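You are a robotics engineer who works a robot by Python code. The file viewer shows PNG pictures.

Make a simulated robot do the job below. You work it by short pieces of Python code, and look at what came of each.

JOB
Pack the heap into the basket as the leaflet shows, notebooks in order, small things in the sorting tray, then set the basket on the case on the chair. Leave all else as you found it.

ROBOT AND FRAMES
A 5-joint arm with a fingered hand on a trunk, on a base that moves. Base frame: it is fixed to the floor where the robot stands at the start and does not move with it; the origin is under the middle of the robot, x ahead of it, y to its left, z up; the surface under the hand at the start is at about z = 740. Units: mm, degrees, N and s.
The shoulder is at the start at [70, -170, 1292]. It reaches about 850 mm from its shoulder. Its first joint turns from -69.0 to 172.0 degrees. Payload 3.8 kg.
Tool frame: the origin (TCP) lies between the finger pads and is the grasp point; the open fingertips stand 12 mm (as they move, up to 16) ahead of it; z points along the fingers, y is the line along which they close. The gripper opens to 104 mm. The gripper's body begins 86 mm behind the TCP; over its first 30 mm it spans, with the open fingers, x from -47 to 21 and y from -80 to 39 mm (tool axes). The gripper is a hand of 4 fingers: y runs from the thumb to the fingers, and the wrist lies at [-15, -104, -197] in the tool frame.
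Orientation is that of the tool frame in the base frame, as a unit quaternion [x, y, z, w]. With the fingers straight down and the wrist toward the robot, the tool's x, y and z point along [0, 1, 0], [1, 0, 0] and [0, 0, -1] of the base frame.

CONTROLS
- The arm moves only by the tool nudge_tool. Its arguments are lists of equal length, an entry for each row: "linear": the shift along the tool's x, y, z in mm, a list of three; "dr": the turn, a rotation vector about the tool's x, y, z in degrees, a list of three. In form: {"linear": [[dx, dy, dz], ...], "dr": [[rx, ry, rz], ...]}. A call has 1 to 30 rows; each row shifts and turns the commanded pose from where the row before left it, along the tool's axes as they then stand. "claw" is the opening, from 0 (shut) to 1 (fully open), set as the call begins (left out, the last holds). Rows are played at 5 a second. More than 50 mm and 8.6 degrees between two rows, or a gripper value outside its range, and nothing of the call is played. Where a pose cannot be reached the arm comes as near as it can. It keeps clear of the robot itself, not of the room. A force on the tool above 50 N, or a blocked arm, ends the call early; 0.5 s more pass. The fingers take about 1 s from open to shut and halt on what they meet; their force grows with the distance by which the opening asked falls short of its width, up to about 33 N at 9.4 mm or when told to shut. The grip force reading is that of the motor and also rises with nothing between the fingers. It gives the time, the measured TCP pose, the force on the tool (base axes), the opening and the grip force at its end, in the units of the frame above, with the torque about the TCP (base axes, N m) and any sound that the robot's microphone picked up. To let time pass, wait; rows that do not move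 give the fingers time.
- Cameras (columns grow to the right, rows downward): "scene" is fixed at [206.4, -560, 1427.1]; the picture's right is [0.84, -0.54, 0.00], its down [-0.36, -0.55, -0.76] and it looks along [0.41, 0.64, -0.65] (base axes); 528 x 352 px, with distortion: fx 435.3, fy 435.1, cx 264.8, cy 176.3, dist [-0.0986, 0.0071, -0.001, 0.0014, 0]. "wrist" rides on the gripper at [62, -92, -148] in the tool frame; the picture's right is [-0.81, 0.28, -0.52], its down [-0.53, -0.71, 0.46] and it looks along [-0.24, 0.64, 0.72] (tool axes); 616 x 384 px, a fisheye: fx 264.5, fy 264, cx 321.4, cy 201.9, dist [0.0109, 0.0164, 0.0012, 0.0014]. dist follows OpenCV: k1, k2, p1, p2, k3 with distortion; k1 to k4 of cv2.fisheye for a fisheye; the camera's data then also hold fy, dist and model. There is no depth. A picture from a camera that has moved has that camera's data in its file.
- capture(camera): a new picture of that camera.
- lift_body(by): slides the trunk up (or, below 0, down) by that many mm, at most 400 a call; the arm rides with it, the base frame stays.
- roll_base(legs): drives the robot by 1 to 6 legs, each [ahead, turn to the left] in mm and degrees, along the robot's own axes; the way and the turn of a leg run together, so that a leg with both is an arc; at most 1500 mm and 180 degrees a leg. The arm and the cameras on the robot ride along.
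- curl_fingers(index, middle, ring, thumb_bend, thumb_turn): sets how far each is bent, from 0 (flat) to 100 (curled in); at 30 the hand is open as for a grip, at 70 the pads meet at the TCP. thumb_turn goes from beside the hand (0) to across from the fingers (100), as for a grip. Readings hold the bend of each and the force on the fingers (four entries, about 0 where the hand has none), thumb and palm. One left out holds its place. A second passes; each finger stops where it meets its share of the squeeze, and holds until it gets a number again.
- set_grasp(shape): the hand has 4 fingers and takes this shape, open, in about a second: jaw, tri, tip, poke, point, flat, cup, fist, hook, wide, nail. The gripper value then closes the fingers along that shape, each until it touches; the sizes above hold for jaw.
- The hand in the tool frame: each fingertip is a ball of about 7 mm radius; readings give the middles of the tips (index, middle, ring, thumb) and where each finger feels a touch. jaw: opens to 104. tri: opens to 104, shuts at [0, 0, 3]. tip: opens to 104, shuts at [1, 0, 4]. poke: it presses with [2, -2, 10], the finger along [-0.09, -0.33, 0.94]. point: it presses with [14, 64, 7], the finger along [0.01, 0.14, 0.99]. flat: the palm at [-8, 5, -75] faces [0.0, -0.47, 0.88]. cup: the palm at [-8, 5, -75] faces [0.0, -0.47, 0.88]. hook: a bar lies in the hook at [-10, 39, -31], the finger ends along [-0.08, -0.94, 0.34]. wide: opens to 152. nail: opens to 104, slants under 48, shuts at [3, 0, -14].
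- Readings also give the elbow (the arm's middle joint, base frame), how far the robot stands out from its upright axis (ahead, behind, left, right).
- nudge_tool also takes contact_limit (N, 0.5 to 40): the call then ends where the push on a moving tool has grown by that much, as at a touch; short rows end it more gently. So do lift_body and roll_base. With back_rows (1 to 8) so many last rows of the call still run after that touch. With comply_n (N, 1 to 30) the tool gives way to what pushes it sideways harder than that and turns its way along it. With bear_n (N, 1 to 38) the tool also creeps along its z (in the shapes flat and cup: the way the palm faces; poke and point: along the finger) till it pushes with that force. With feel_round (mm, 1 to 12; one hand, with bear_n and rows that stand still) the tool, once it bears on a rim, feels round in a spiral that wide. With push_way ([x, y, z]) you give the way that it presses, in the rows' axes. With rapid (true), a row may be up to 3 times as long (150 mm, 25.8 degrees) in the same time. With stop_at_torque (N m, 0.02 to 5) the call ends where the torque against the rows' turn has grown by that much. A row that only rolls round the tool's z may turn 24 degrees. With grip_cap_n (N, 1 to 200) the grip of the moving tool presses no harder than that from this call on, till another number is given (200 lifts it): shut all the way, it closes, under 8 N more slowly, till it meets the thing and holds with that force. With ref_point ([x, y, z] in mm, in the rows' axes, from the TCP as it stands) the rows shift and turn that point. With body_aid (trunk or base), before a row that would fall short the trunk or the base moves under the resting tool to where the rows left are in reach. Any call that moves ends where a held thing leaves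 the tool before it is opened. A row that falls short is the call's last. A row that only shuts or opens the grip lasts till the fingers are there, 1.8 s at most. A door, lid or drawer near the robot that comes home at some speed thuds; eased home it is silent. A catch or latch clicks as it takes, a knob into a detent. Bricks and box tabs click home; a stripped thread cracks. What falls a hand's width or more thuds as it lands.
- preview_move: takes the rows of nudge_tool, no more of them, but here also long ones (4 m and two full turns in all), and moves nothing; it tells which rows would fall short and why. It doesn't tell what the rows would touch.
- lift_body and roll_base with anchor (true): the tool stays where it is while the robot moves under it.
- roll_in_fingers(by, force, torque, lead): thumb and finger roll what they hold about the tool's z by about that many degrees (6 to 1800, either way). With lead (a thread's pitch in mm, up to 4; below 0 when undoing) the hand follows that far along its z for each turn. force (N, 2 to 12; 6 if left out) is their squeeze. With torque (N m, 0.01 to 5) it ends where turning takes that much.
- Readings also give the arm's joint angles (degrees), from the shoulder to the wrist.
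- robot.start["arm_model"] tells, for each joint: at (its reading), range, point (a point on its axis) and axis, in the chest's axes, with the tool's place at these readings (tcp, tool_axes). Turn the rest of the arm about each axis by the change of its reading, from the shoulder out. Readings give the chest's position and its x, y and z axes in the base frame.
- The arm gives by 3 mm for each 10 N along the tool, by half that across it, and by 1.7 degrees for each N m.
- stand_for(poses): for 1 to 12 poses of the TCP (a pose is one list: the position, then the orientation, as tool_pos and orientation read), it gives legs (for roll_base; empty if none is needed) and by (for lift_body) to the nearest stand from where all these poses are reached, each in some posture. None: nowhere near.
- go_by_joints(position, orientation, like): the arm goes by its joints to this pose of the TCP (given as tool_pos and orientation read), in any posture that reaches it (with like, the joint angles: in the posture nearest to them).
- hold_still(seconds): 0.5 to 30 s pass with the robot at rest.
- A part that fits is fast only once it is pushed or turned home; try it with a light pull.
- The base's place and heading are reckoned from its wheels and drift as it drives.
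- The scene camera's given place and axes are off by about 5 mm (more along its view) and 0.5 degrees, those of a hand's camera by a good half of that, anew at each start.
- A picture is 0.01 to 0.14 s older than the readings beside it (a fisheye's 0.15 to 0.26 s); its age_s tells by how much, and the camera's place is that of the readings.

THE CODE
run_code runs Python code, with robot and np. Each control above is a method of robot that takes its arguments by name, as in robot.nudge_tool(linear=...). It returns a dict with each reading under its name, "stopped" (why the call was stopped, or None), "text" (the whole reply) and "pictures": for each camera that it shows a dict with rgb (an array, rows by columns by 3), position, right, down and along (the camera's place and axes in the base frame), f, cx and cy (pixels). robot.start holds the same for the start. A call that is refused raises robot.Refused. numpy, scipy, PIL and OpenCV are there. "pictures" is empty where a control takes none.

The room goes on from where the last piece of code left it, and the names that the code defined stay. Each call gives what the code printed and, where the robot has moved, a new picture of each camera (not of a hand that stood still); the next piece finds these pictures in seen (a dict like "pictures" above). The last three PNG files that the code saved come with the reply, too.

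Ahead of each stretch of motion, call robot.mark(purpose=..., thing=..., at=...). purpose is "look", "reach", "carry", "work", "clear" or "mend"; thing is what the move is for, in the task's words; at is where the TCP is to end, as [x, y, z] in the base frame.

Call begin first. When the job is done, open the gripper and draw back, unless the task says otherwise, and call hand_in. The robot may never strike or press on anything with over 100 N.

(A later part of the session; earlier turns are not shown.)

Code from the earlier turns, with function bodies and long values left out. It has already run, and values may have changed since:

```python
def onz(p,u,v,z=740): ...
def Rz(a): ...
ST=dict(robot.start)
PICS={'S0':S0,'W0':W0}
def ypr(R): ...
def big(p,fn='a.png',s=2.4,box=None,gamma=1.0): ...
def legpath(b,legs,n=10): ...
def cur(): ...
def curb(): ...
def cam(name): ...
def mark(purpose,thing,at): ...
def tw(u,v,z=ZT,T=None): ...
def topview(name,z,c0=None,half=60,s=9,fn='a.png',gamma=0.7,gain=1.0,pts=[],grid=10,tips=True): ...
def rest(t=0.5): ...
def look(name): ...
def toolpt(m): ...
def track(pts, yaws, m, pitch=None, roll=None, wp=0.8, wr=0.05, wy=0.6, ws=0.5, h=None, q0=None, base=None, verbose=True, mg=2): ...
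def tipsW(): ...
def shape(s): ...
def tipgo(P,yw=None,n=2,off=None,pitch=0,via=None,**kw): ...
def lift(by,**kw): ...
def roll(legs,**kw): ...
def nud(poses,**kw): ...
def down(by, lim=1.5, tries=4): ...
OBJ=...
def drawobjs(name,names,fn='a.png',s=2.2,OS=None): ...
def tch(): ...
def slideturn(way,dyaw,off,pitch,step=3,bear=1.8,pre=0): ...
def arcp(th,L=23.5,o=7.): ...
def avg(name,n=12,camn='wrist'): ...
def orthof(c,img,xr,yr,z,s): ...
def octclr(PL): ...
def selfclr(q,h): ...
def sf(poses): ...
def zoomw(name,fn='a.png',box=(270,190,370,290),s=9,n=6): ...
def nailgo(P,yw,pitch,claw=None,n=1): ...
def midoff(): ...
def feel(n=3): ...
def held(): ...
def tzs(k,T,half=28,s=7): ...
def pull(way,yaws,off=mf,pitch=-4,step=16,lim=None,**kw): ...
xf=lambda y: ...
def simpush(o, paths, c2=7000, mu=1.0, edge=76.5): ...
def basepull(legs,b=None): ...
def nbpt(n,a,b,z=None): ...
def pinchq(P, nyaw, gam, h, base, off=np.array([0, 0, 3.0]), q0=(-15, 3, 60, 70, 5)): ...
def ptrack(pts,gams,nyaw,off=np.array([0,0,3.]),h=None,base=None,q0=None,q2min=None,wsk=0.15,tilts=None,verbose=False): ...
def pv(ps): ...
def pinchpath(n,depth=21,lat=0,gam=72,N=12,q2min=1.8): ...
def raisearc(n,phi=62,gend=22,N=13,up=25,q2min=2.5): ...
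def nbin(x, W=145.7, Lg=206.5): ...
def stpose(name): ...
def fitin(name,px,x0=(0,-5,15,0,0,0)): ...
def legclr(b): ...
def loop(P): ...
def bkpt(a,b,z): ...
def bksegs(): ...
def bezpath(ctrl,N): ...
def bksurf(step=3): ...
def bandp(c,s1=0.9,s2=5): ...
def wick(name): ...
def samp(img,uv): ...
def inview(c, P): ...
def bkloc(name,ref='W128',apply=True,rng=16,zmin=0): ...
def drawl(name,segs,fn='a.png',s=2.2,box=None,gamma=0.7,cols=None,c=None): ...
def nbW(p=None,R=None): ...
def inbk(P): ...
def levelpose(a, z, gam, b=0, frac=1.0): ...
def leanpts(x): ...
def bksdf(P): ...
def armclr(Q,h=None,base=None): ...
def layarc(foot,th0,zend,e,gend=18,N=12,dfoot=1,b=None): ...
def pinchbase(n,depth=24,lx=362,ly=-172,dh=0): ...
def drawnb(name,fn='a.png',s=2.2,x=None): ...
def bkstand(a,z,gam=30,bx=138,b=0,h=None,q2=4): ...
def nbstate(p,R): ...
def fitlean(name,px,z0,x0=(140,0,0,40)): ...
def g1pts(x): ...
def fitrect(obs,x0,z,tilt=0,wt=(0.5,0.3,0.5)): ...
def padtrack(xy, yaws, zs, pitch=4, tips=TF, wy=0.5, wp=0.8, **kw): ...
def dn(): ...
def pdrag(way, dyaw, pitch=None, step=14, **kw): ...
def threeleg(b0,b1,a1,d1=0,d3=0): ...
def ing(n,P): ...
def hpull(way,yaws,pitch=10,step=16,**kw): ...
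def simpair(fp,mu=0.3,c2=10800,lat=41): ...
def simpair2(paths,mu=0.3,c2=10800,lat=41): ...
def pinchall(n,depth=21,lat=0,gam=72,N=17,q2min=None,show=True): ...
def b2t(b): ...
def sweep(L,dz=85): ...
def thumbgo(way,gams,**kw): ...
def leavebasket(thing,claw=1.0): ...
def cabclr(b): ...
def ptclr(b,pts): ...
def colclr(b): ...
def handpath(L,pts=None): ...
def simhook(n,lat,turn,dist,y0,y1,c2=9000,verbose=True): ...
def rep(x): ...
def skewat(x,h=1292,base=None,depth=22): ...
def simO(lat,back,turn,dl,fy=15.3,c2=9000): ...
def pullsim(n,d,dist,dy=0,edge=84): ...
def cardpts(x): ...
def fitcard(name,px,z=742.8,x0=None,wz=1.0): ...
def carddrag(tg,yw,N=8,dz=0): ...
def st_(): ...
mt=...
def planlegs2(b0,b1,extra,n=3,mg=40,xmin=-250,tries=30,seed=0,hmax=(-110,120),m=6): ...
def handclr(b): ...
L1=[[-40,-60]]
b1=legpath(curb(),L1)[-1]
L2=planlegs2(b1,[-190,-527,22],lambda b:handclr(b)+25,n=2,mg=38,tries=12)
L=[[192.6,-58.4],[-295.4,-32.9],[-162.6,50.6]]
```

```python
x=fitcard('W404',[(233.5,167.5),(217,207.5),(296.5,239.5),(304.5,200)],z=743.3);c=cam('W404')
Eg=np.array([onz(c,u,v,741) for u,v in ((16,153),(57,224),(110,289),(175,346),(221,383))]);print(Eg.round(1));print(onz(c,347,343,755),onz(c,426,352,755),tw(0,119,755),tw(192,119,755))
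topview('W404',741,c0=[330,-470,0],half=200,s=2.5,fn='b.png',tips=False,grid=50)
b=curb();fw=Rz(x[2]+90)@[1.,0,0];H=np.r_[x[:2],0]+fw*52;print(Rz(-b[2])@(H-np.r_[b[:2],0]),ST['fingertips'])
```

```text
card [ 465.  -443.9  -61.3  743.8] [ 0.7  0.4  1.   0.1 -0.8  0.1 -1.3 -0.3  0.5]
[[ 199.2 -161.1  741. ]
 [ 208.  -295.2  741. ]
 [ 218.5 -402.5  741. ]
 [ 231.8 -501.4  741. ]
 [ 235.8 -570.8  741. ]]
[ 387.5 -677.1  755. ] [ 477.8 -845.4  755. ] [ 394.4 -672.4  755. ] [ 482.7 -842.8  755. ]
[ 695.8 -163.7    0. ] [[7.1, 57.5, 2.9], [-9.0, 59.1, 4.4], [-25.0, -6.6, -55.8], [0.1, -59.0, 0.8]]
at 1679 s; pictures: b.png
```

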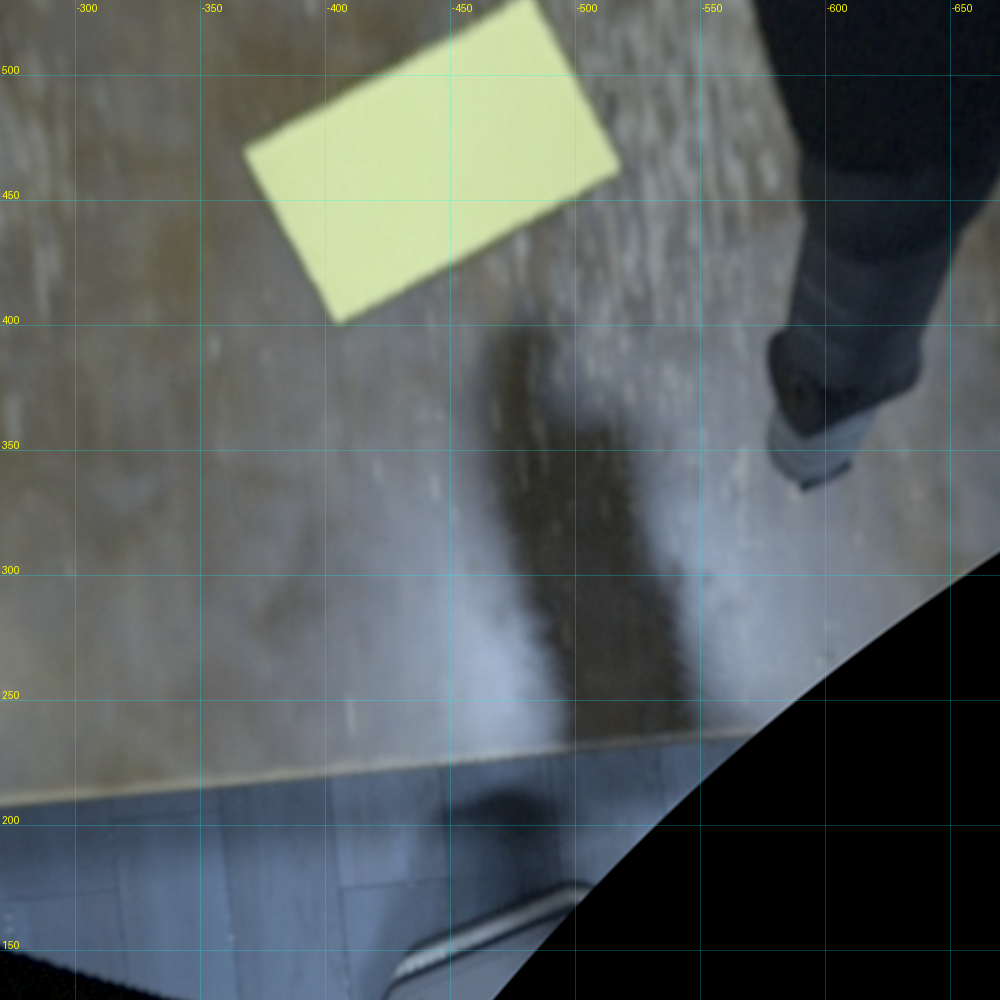

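```python
mj=np.array([-1,58.3,3.7]);H0=np.r_[x[:2],791]+fw*55;P0=toolpt(mj);way,s=bezpath([P0,P0+[50,30,-20],H0+[-8,-4,60],H0],8)
e=ypr(cur()[1]);ps,Q=track(way,e[0]+(22.5-e[0])*s,mj,pitch=e[1]+(-8-e[1])*s,roll=-2*s,wr=0.1,wy=0.4)
if pv(ps):
    nud(ps);lift(-33);look('W405');print(tipsW().round(1));big(PICS['W405'],'a.png',s=4.5,box=(170,120,420,360),gamma=0.55)
```

```text
0 q [  9.   4. 111. -84.   5.] ypr [17.9 -0.5 -1.2] err 0.04
   3 q [ 21.   2.  86. -74.   2.] ypr [19.9 -3.9 -0.4] err 0.0
   6 q [ 33.   1.  54. -57.   0.] ypr [22.1 -7.2 -0.4] err 0.13
   7 q [ 36.   1.  47. -55.  -1.] ypr [22.8 -8.9 -0.7] err 0.09
8 rows: every row is in reach
t 1683.3 p [ 458.6 -438.4  804.7] ypr [22.9 -8.9 -0.9] q [ 35.5   0.6  47.9 -55.3  -0.8] h 1337.7 base [-194.7 -534.7   22.6] F [0.4, 0.0, -0.4] w 97.3 gf 0.1 ff [0.0, 0.0, 0.0, 0.0, 0.0, 0.0] 
t 1684.4 p [ 459.1 -439.4  771.5] ypr [22.7 -8.7 -1. ] q [ 35.4   0.6  48.2 -55.5  -0.8] h 1304.3 base [-196.4 -532.4   22.6] F [1.2, 0.4, -0.9] w 97.3 gf 0.0 ff [0.1, 0.0, 0.0, 0.0, 0.1, 0.0] 
[[ 508.6 -411.1  759.6]
 [ 516.1 -425.5  758.1]
 [ 470.5 -460.8  827.9]
 [ 405.4 -461.9  779.5]]
at 1685 s; pictures: scene, wrist, a.png
```

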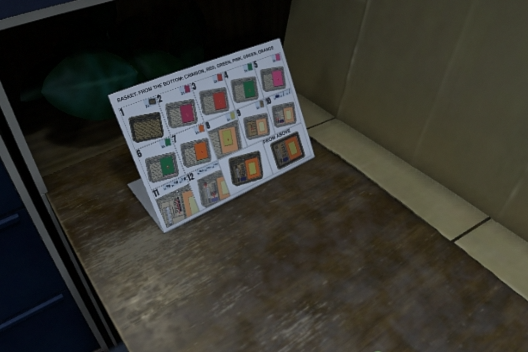

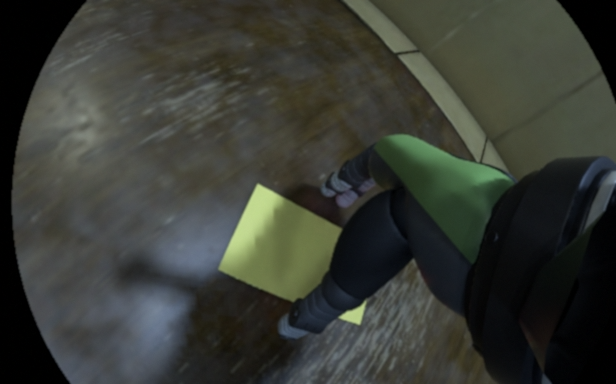

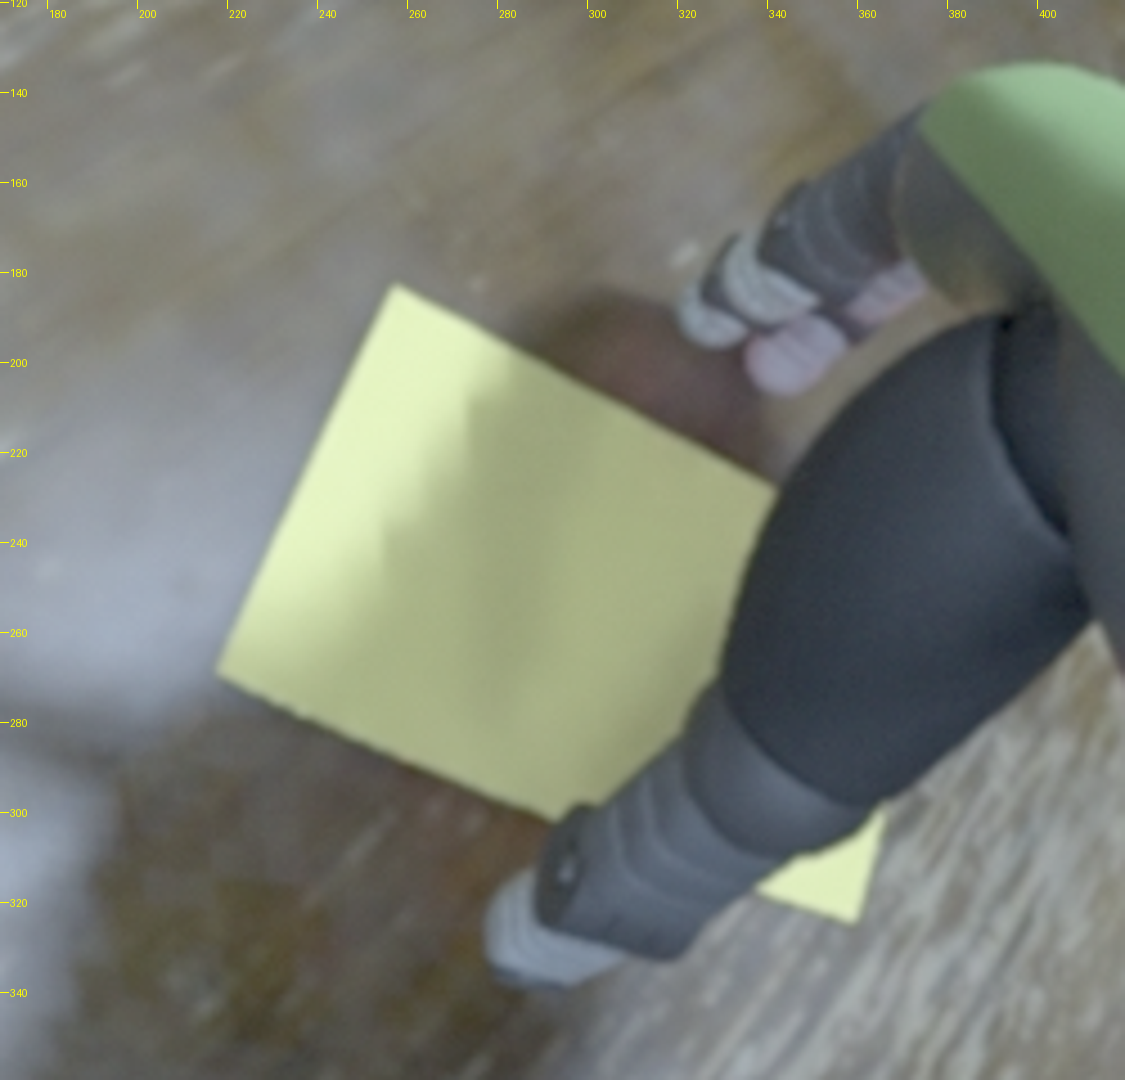

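```python
import inspect
big(PICS['W405'],'a.png',s=2.2)
topview('W405',743,c0=(400,-470),half=190,s=2.6,fn='b.png',grid=50,pts=cardpts(list(OBJ['card'][:3])+[743]))
for uv in [(257.5,182.5),(217.5,269),(360,325)]: print(onz(cam('W405'),*uv,743).round(1))
print(cardpts(list(OBJ['card'][:3])+[743]).round(1))
```

```text
tips [ 508.6 -411.1  759.6] [ 405.4 -461.9  779.5] mid [ 457.  -436.5  769.5]
[ 468.2 -370.9  743. ]
[ 400.4 -407.8  743. ]
[ 461.4 -521.3  743. ]
[[ 468.2 -369.8  743. ]
 [ 400.7 -406.8  743. ]
 [ 461.7 -518.1  743. ]
 [ 529.2 -481.1  743. ]]
at 1685 s; pictures: a.png, b.png
```

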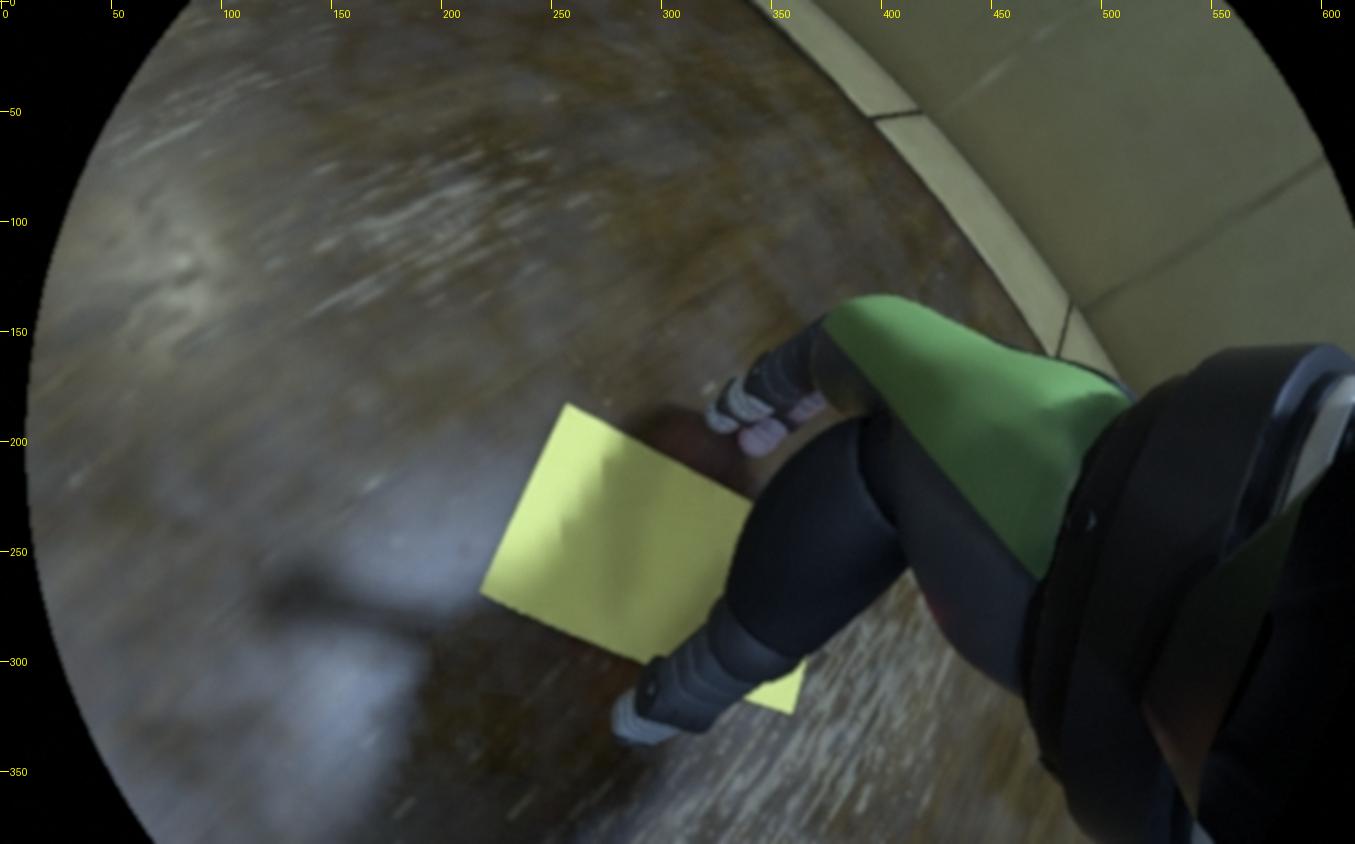

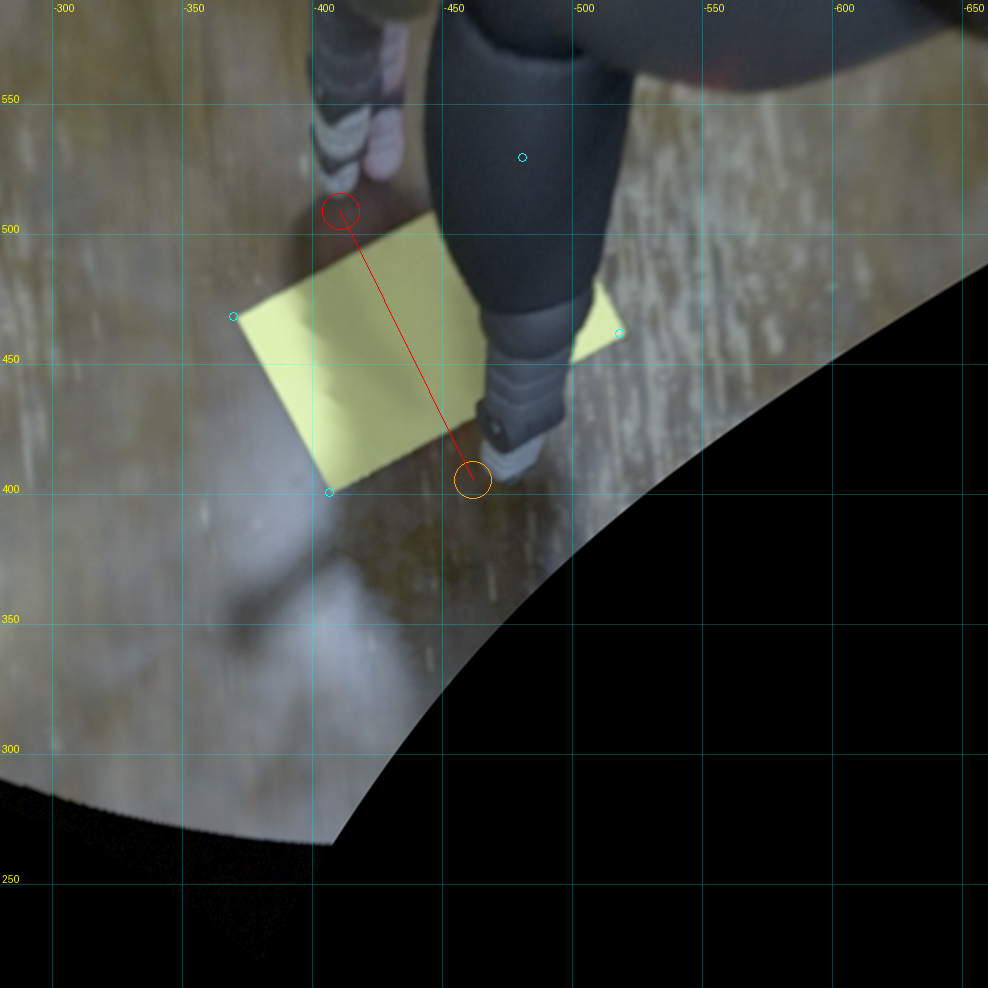

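```python
fitcard('W405',[(257.5,182.5),(217.5,269),(360,325),(np.nan,np.nan)],z=743.5)
print([ing('card',t).round(1) for t in tipsW()])
mark('reach','yellow card',toolpt([0,0,0])-[0,0,12])
print(down(-13.5,lim=1.5));rest()
print(tipsW().round(1),ST['finger forces'],ST['force'],ypr(cur()[1]))
look('W406');big(PICS['W406'],'a.png',s=5,box=(200,120,420,300))
```

```text
card [ 464.2 -445.6  -61.6  744.1] [ 0.4  0.2  0.2  0.3 -0.8 -0.5  0.6]
[array([-9.2, 55.4]), array([ 7. , 55.2]), array([16.4, -1.8]), array([-13.6, -59.6])]
t 1686.8 p [ 459.5 -438.5  761.7] ypr [22.7 -8.8 -0.9] q [ 35.4   0.6  48.2 -55.4  -0.8] h 1292.3 base [-196.7 -534.3   22.6] F [-0.3, -0.3, -0.2] w 97.3 gf 0.2 ff [0.2, 0.6, 0.0, 0.1, 0.1, 0.1] STOP the force on the tool changed by as much as was asked; the commanded pose is now the measured one
    ['touch: [-, [-6.7, 60.9, 12.0], -, -]']
True
[[ 508.6 -410.3  749.9]
 [ 516.1 -424.7  748.5]
 [ 470.6 -460.1  818.2]
 [ 405.4 -461.1  769.9]] [0.0, 0.7, 0.0, 0.0, 0.0, 0.1] [0.1, 0.0, 1.2] [22.7 -8.8 -0.9]
at 1688 s; pictures: scene, wrist, a.png
```

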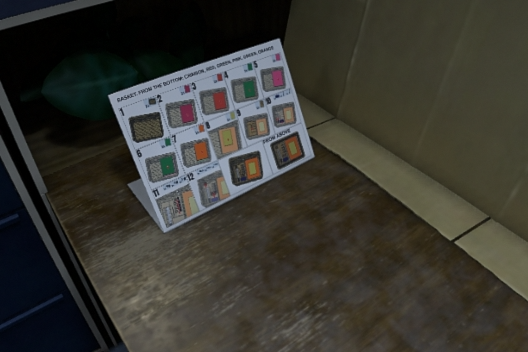

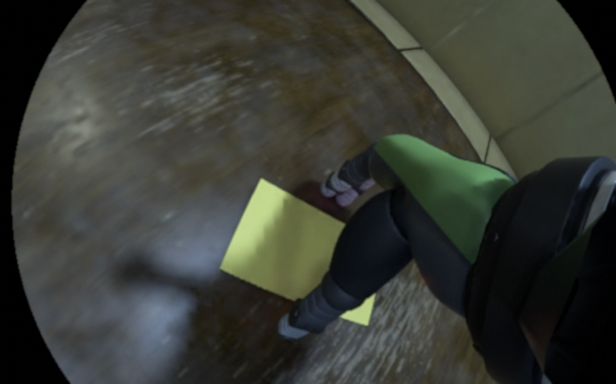

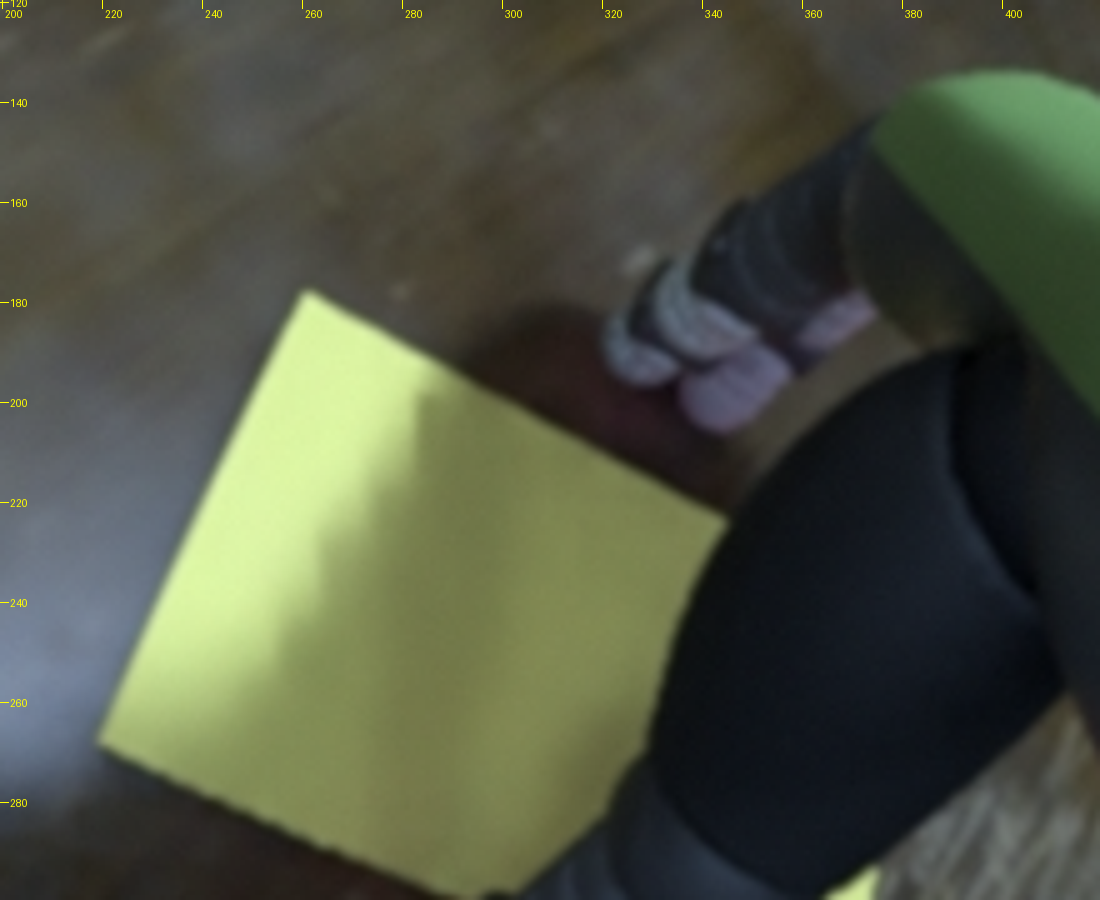

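```python
lift(-2.0);rest();print(tipsW().round(1)[:2].tolist(),ST['finger forces'],ST['force'])
P0=toolpt(mj);d=Rz(205.3)@[1.,0,0];P=P0+80*d
mark('work','yellow card',P-cur()[1]@mj)
hpull([P],[23.0],pitch=-8.5)
look('W407');big(PICS['W407'],'a.png',s=4,box=(190,130,420,350))
```

```text
t 1691.0 p [ 460.1 -439.4  759.4] ypr [22.7 -8.7 -1. ] q [ 35.5   0.6  47.8 -54.9  -0.8] h 1292.3 base [-197.1 -534.4   22.6] F [-0.4, 0.4, 2.8] w 96.1 gf 0.1 ff [0.0, 2.5, 0.0, 0.1, 0.1, 0.0] 
    ['touch: [-, [-7.6, 60.5, 9.8], -, -]']
[[509.6, -410.5, 750.2], [517.6, -424.7, 748.9]] [0.0, 3.3, 0.0, 0.0, 0.0, 0.0] [-0.4, -0.8, 2.8]
end [23.  -8.4 -1.6] [ 18.   1.  76. -66.  -1.]
6 rows: every row is in reach
t 1693.9 p [ 387.3 -474.   760.9] ypr [23.2 -8.5 -1.6] q [ 17.9   1.   76.6 -65.9  -1.3] h 1293.7 base [-196.7 -534.8   22.6] F [-1.2, 0.0, 1.4] w 97.1 gf 0.1 ff [0.1, 1.6, 0.0, 0.1, 0.0, 0.0] 
    ['touch: [-, [-4.9, 60.7, 11.2], -, -]']
[[436.4, -445.3, 749.2], [444.6, -459.4, 748.2], [398.2, -494.7, 817.6]] [0.2, 1.9, 0.1, 0.0, 0.0, 0.1] ['mean force: [-0.34, -0.07, 1.71]'] [None, [4.0, 2.0, 7.0], None, None]
at 1695 s; pictures: scene, wrist, a.png
```

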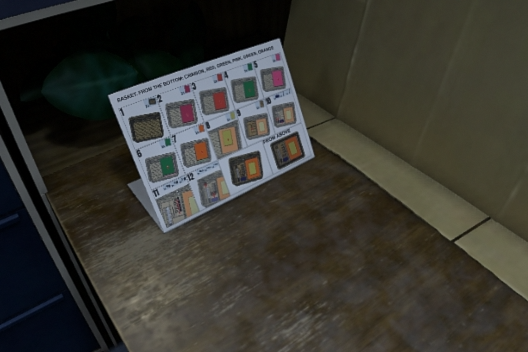

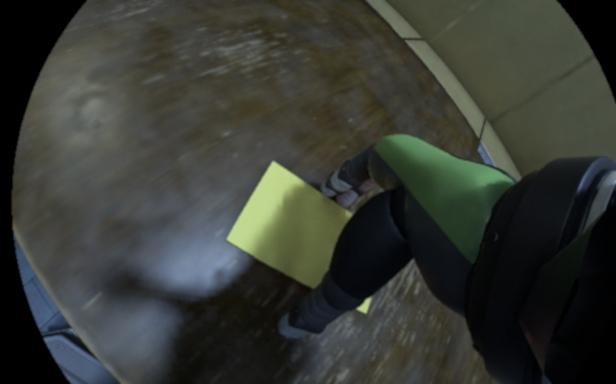

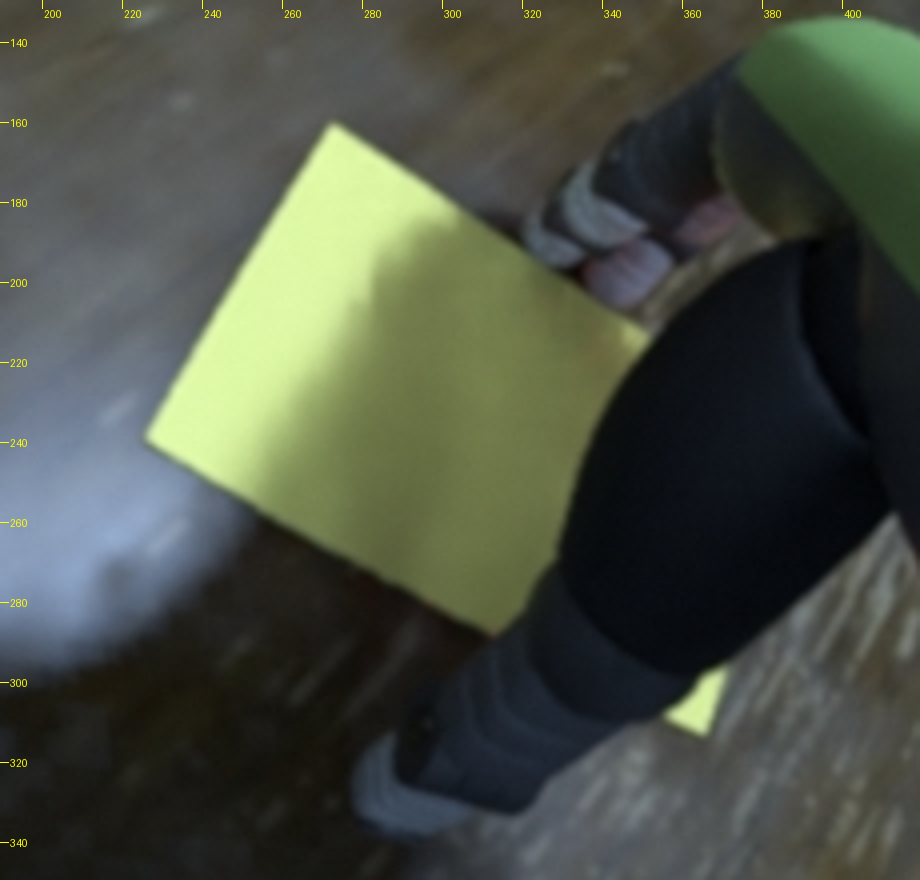

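```python
fitcard('W407',[(272.5,159.5),(225,238.5),(366,313.5),(np.nan,np.nan)],z=743.5,x0=[402,-476,-66])
print([ing('card',t).round(1) for t in tipsW()])
```

```text
card [ 402.6 -471.3  -65.6  744.6] [ 0.4  0.3  0.4  0.5 -1.4 -0.8  1.1]
[array([-9.7, 41.5]), array([ 6.5, 43.1]), array([ 19.5, -13.7]), array([ -5.2, -73.5])]
at 1695 s; pictures: none, as the robot has not moved
```

```python
P0=toolpt(mj);d=Rz(205.5)@[1.,0,0];P=P0+120*d
mark('work','yellow card',P-cur()[1]@mj)
hpull([P],[23.3],pitch=-8.5)
look('W408');big(PICS['W408'],'a.png',s=4,box=(150,110,420,350))
topview('W408',741,c0=(300,-500),half=130,s=3.8,fn='b.png',grid=20)
```

```text
end [23.3 -8.4 -2.6] [ -3.   2. 103. -71.  -1.]
9 rows: every row is in reach
t 1698.5 p [ 278.2 -524.8  758.7] ypr [23.  -7.8 -2.4] q [ -3.1   2.1 102.7 -70.7  -0.7] h 1293.7 base [-196.6 -534.7   22.6] F [1.0, 0.3, 1.8] w 97.1 gf 0.0 ff [0.0, 2.6, 0.1, 0.0, 0.0, 0.0] 
    ['touch: [-, [-5.7, 62.1, 12.0], -, -]']
[[327.7, -496.7, 747.2], [334.4, -509.9, 746.4], [288.5, -545.5, 815.6]] [0.1, 2.1, 0.1, 0.0, 0.0, 0.0] ['mean force: [1.4, -0.37, 2.52]'] [None, [3.0, 2.0, 6.0], None, None]
tips [ 327.6 -496.6  747. ] [ 224.4 -547.8  765.9] mid [ 276.  -522.2  756.4]
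at 1700 s; pictures: scene, wrist, a.png, b.png
```

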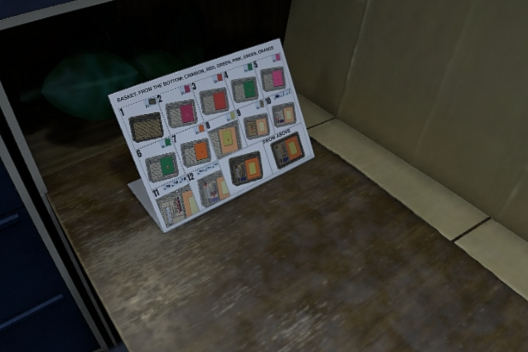

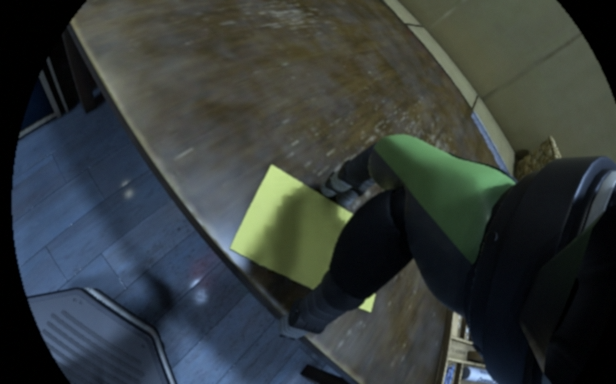

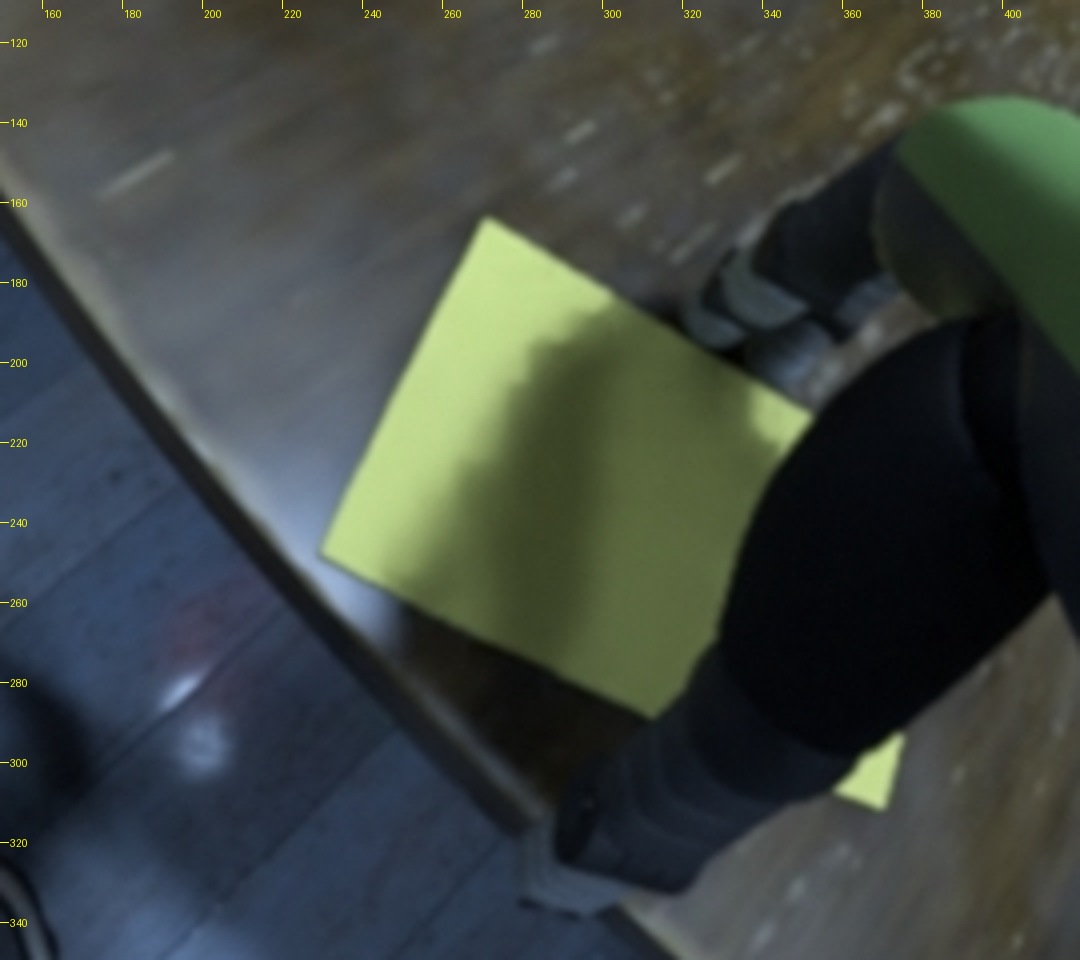

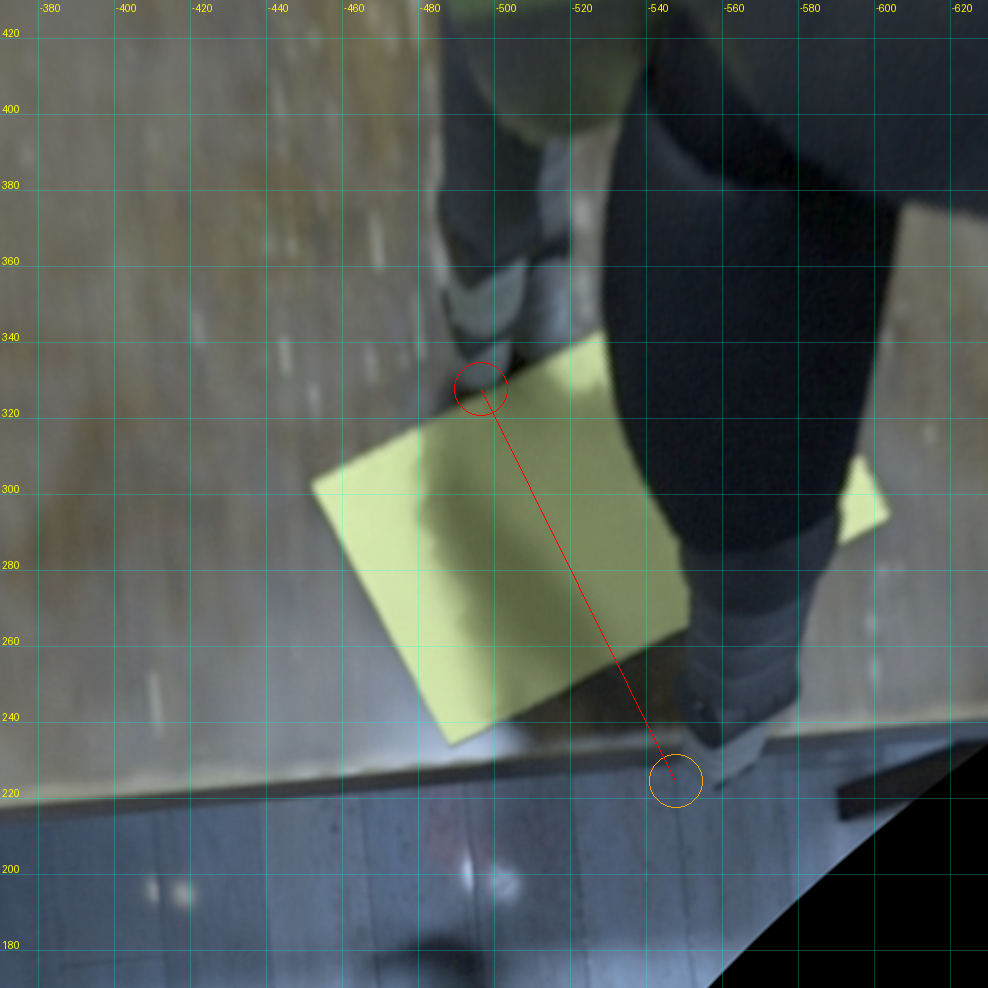

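```python
x=fitcard('W408',[(271,163),(229,247.5),(370.5,312),(np.nan,np.nan)],z=742.5,x0=[298,-525,-62])
print([ing('card',t).round(1) for t in tipsW()])
topview('W408',741,c0=(235,-520),half=70,s=7,fn='b.png',grid=10,gamma=0.6)
```

```text
card [ 296.5 -526.8  -62.4  743.6] [ 0.4  0.6  0.2  0.2 -1.3 -0.8  1.1]
[array([-12.4,  41.5]), array([ 2.5, 41.3]), array([ 12.7, -15.6]), array([-14.8, -73.6])]
tips [ 327.6 -496.6  747. ] [ 224.4 -547.8  765.9] mid [ 276.  -522.2  756.4]
at 1700 s; pictures: b.png
```

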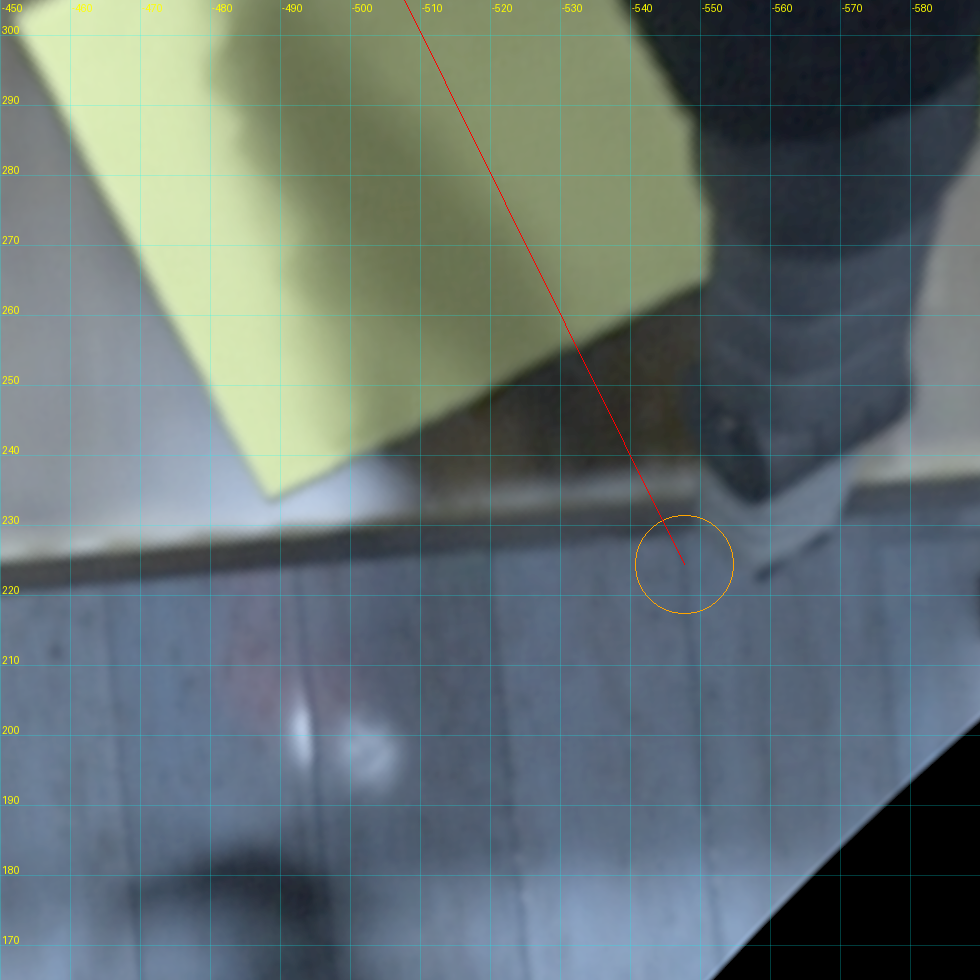

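```python
P0=toolpt(mj);d=Rz(204.5)@[1.,0,0];P=P0+53*d+[0,0,0.3]
mark('work','yellow card',P-cur()[1]@mj)
hpull([P],[20.5],pitch=-8.0,step=12)
look('W409');big(PICS['W409'],'a.png',s=4,box=(170,110,420,350))
topview('W409',741,c0=(245,-545),half=90,s=5.5,fn='b.png',grid=10,gamma=0.6)
```

```text
end [20.4 -8.  -1. ] [-12.   3. 111. -70.   3.]
6 rows: every row is in reach
t 1702.1 p [ 229.4 -543.9  761.3] ypr [20.6 -8.2 -1.4] q [-12.    2.6 111.3 -70.6   2.5] h 1291.3 base [-198.  -534.5   22.6] F [-0.7, 0.1, 0.9] w 97.1 gf 0.1 ff [0.1, 1.0, 0.0, 0.0, 0.0, 0.0] 
    ['touch: [-, [-5.9, 60.4, 11.3], -, -]']
[[279.6, -517.2, 749.9], [285.7, -531.3, 749.4], [239.2, -565.4, 817.9]] [0.0, 0.6, 0.0, 0.0, 0.1, 0.0] ['mean force: [0.34, 0.43, 0.65]'] [None, [3.0, 0.0, 7.0], None, None]
tips [ 279.5 -517.1  749.6] [ 174.5 -564.3  768.8] mid [ 227.  -540.7  759.2]
at 1704 s; pictures: scene, wrist, a.png, b.png
```

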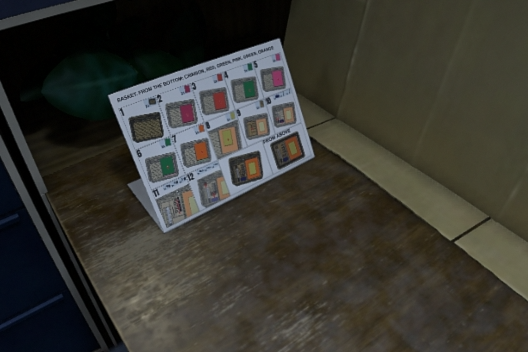

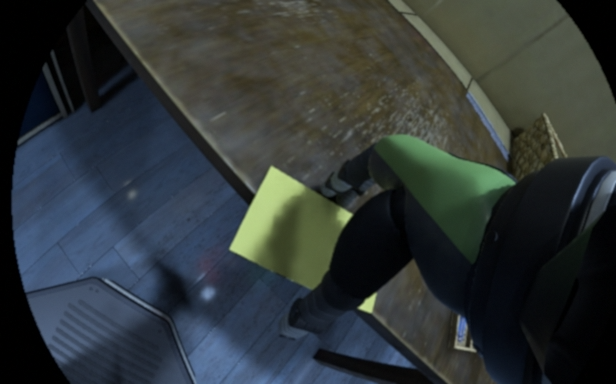

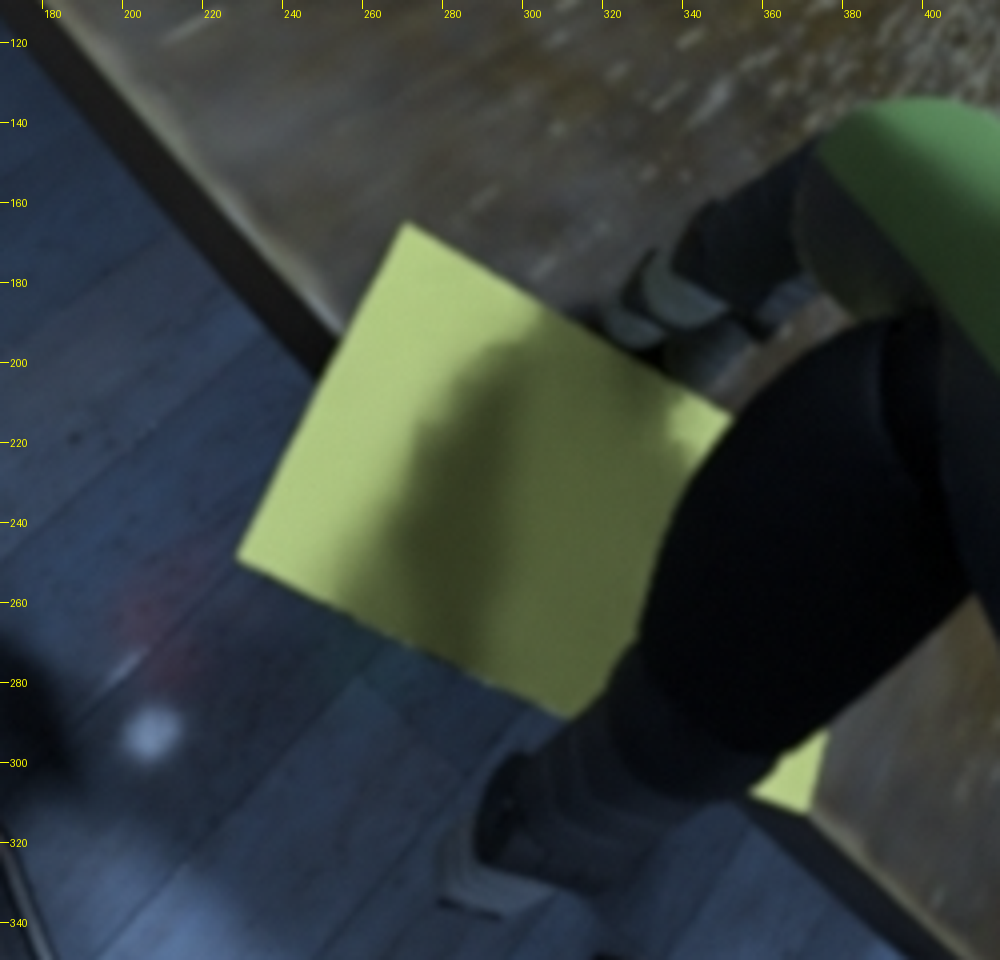

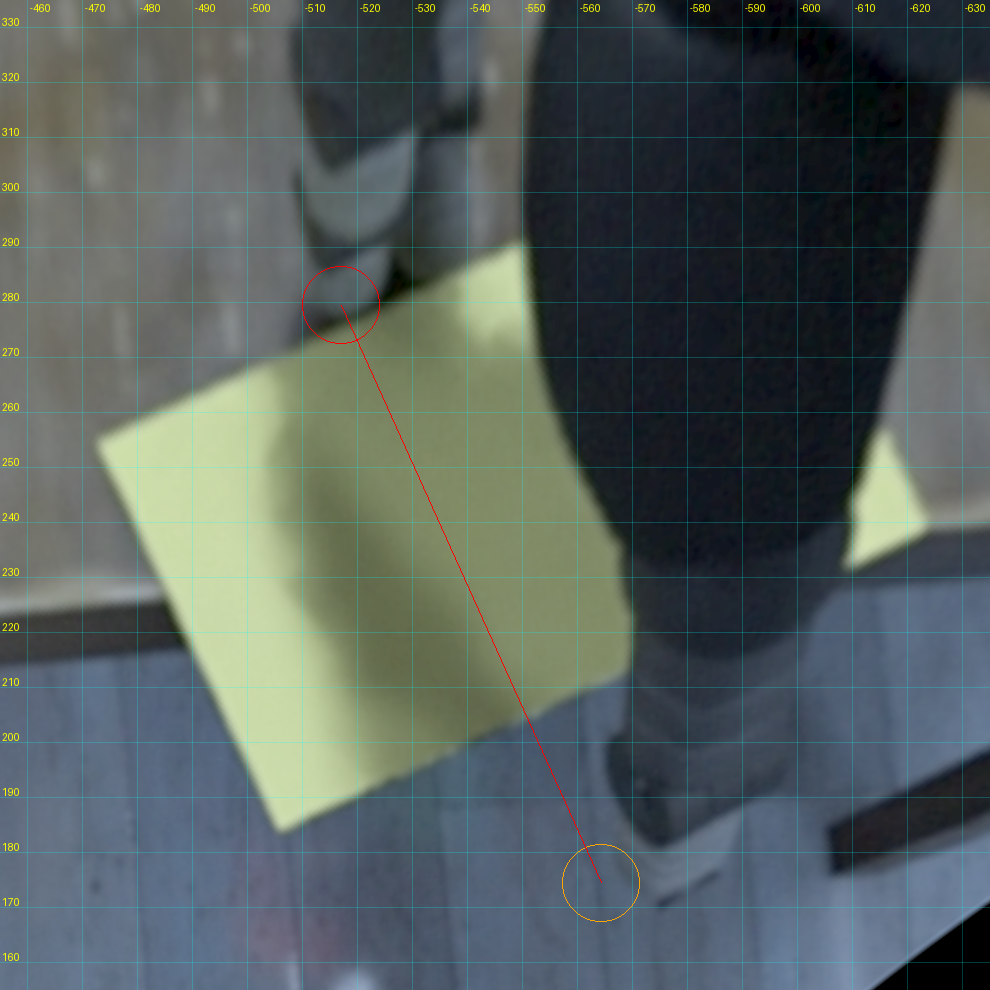

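```python
x=fitcard('W409',[(271,164.3),(228,249),(371.5,313),(np.nan,np.nan)],z=744,x0=[246,-548,-65])
print([ing('card',t).round(1) for t in tipsW()])
# pseudo notebook whose near edge is the card's near edge
def cardnb(zmid=743.8):
    o=OBJ['card'];fw=Rz(o[2]+90)@[1.,0,0];c=np.r_[o[:2],0]+fw*(73-38.5);OBJ['cn']=[c[0],c[1],o[2]+90,145.7,127,zmid+4.2,'card']
cardnb();print(OBJ['cn'])
ps=pinchall('cn',depth=15,lat=6,gam=72,N=17)
```

```text
card [ 244.6 -547.   -64.9  744.7] [ 0.   0.3  0.4  0.1 -0.8 -0.3  0.7]
[array([-12.3,  44.3]), array([ 2., 44.]), array([ 14.2, -12.6]), array([-14.2, -70.8])]
[np.float64(275.8664624930103), np.float64(-532.3847742766089), np.float64(25.132159229793004), 145.7, 127, 748.0, 'card']
[-13.3   2.9 112.9 -69.5   5.2] [(-33, 27), (-34, 55), (82, 13)] tilt -0.3 skew -6.4
[-16.1   3.4 116.  -66.2   5.6] [(-37, 34), (-39, 61), (79, 26)] tilt -0.2 skew -6.2
[-19.7   4.  119.2 -61.    5.8] [(-41, 40), (-46, 67), (75, 42)] tilt -0.2 skew -5.7
[-23.3   4.4 121.2 -54.4   5.8] [(-44, 44), (-51, 70), (71, 56)] tilt -0.1 skew -5.0
[-26.8   5.  122.1 -46.3   5.8] [(-46, 45), (-56, 70), (67, 68)] tilt -0.1 skew -4.1
[-30.    5.5 121.5 -37.    5.9] [(-47, 43), (-59, 68), (64, 77)] tilt -0.1 skew -3.2
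[-32.5   6.  119.3 -26.8   5.9] [(-47, 38), (-61, 61), (60, 82)] tilt -0.0 skew -2.2
[-34.1   6.3 115.7 -16.1   5.8] [(-45, 30), (-62, 51), (57, 84)] tilt -0.0 skew -1.4
[-34.8   6.3 111.   -5.1   5.5] [(-44, 19), (-62, 39), (53, 83)] tilt -0.0 skew -0.7
[-34.7   6.1 105.4   5.7   5.2] [(-41, 9), (-62, 27), (49, 81)] tilt -0.0 skew -0.3
[-33.8   5.7  99.1  16.4   4.9] [(-38, -2), (-60, 14), (45, 78)] tilt -0.0 skew -0.0
[-31.9   5.2  91.9  27.    4.5] [(-34, -13), (-57, 1), (42, 75)] tilt -0.0 skew 0.0
[-29.2   4.7  83.9  37.6   4.1] [(-28, -24), (-53, -11), (39, 71)] tilt -0.0 skew -0.1
[-25.7   4.1  74.9  48.4   3.8] [(-21, -34), (-47, -24), (37, 67)] tilt 0.0 skew -0.2
[-21.1   3.6  64.3  59.6   3.5] [(-14, -44), (-40, -36), (35, 62)] tilt 0.0 skew -0.4
[-16.4   3.2  54.   69.3   3.3] [(-7, -51), (-34, -46), (34, 57)] tilt 0.0 skew -0.6
[-13.5   3.   47.9  74.6   3.2] [(-4, -55), (-31, -50), (33, 55)] tilt 0.0 skew -0.8
at 1704 s; pictures: none, as the robot has not moved
```

```python
print(pv(ps))
mark('reach','yellow card',ps[-1][0])
nud(ps[:13],grip_cap_n=12)
look('W410');big(PICS['W410'],'a.png',s=2.2)
topview('W410',744,c0=(245,-545),half=90,s=5.5,fn='b.png',grid=10,gamma=0.6,pts=cardpts(list(OBJ['card'][:3])+[744.5]))
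```

```text
17 rows: every row is in reach
True
t 1708.9 p [ 211.8 -557.   766.6] ypr [24.5 55.3  0.4] q [-28.8   4.5  83.5  37.7   4.2] h 1291.3 base [-198.1 -534.4   22.6] F [0.0, -0.6, -0.7] w 96.7 gf 0.0 ff [0.0, 0.0, 0.0, 0.1, 0.0, 0.1] 
tips [ 240.5 -536.   812.4] [ 181.5 -570.6  717.9] mid [ 211.  -553.3  765.1]
at 1710 s; pictures: scene, wrist, a.png, b.png
```

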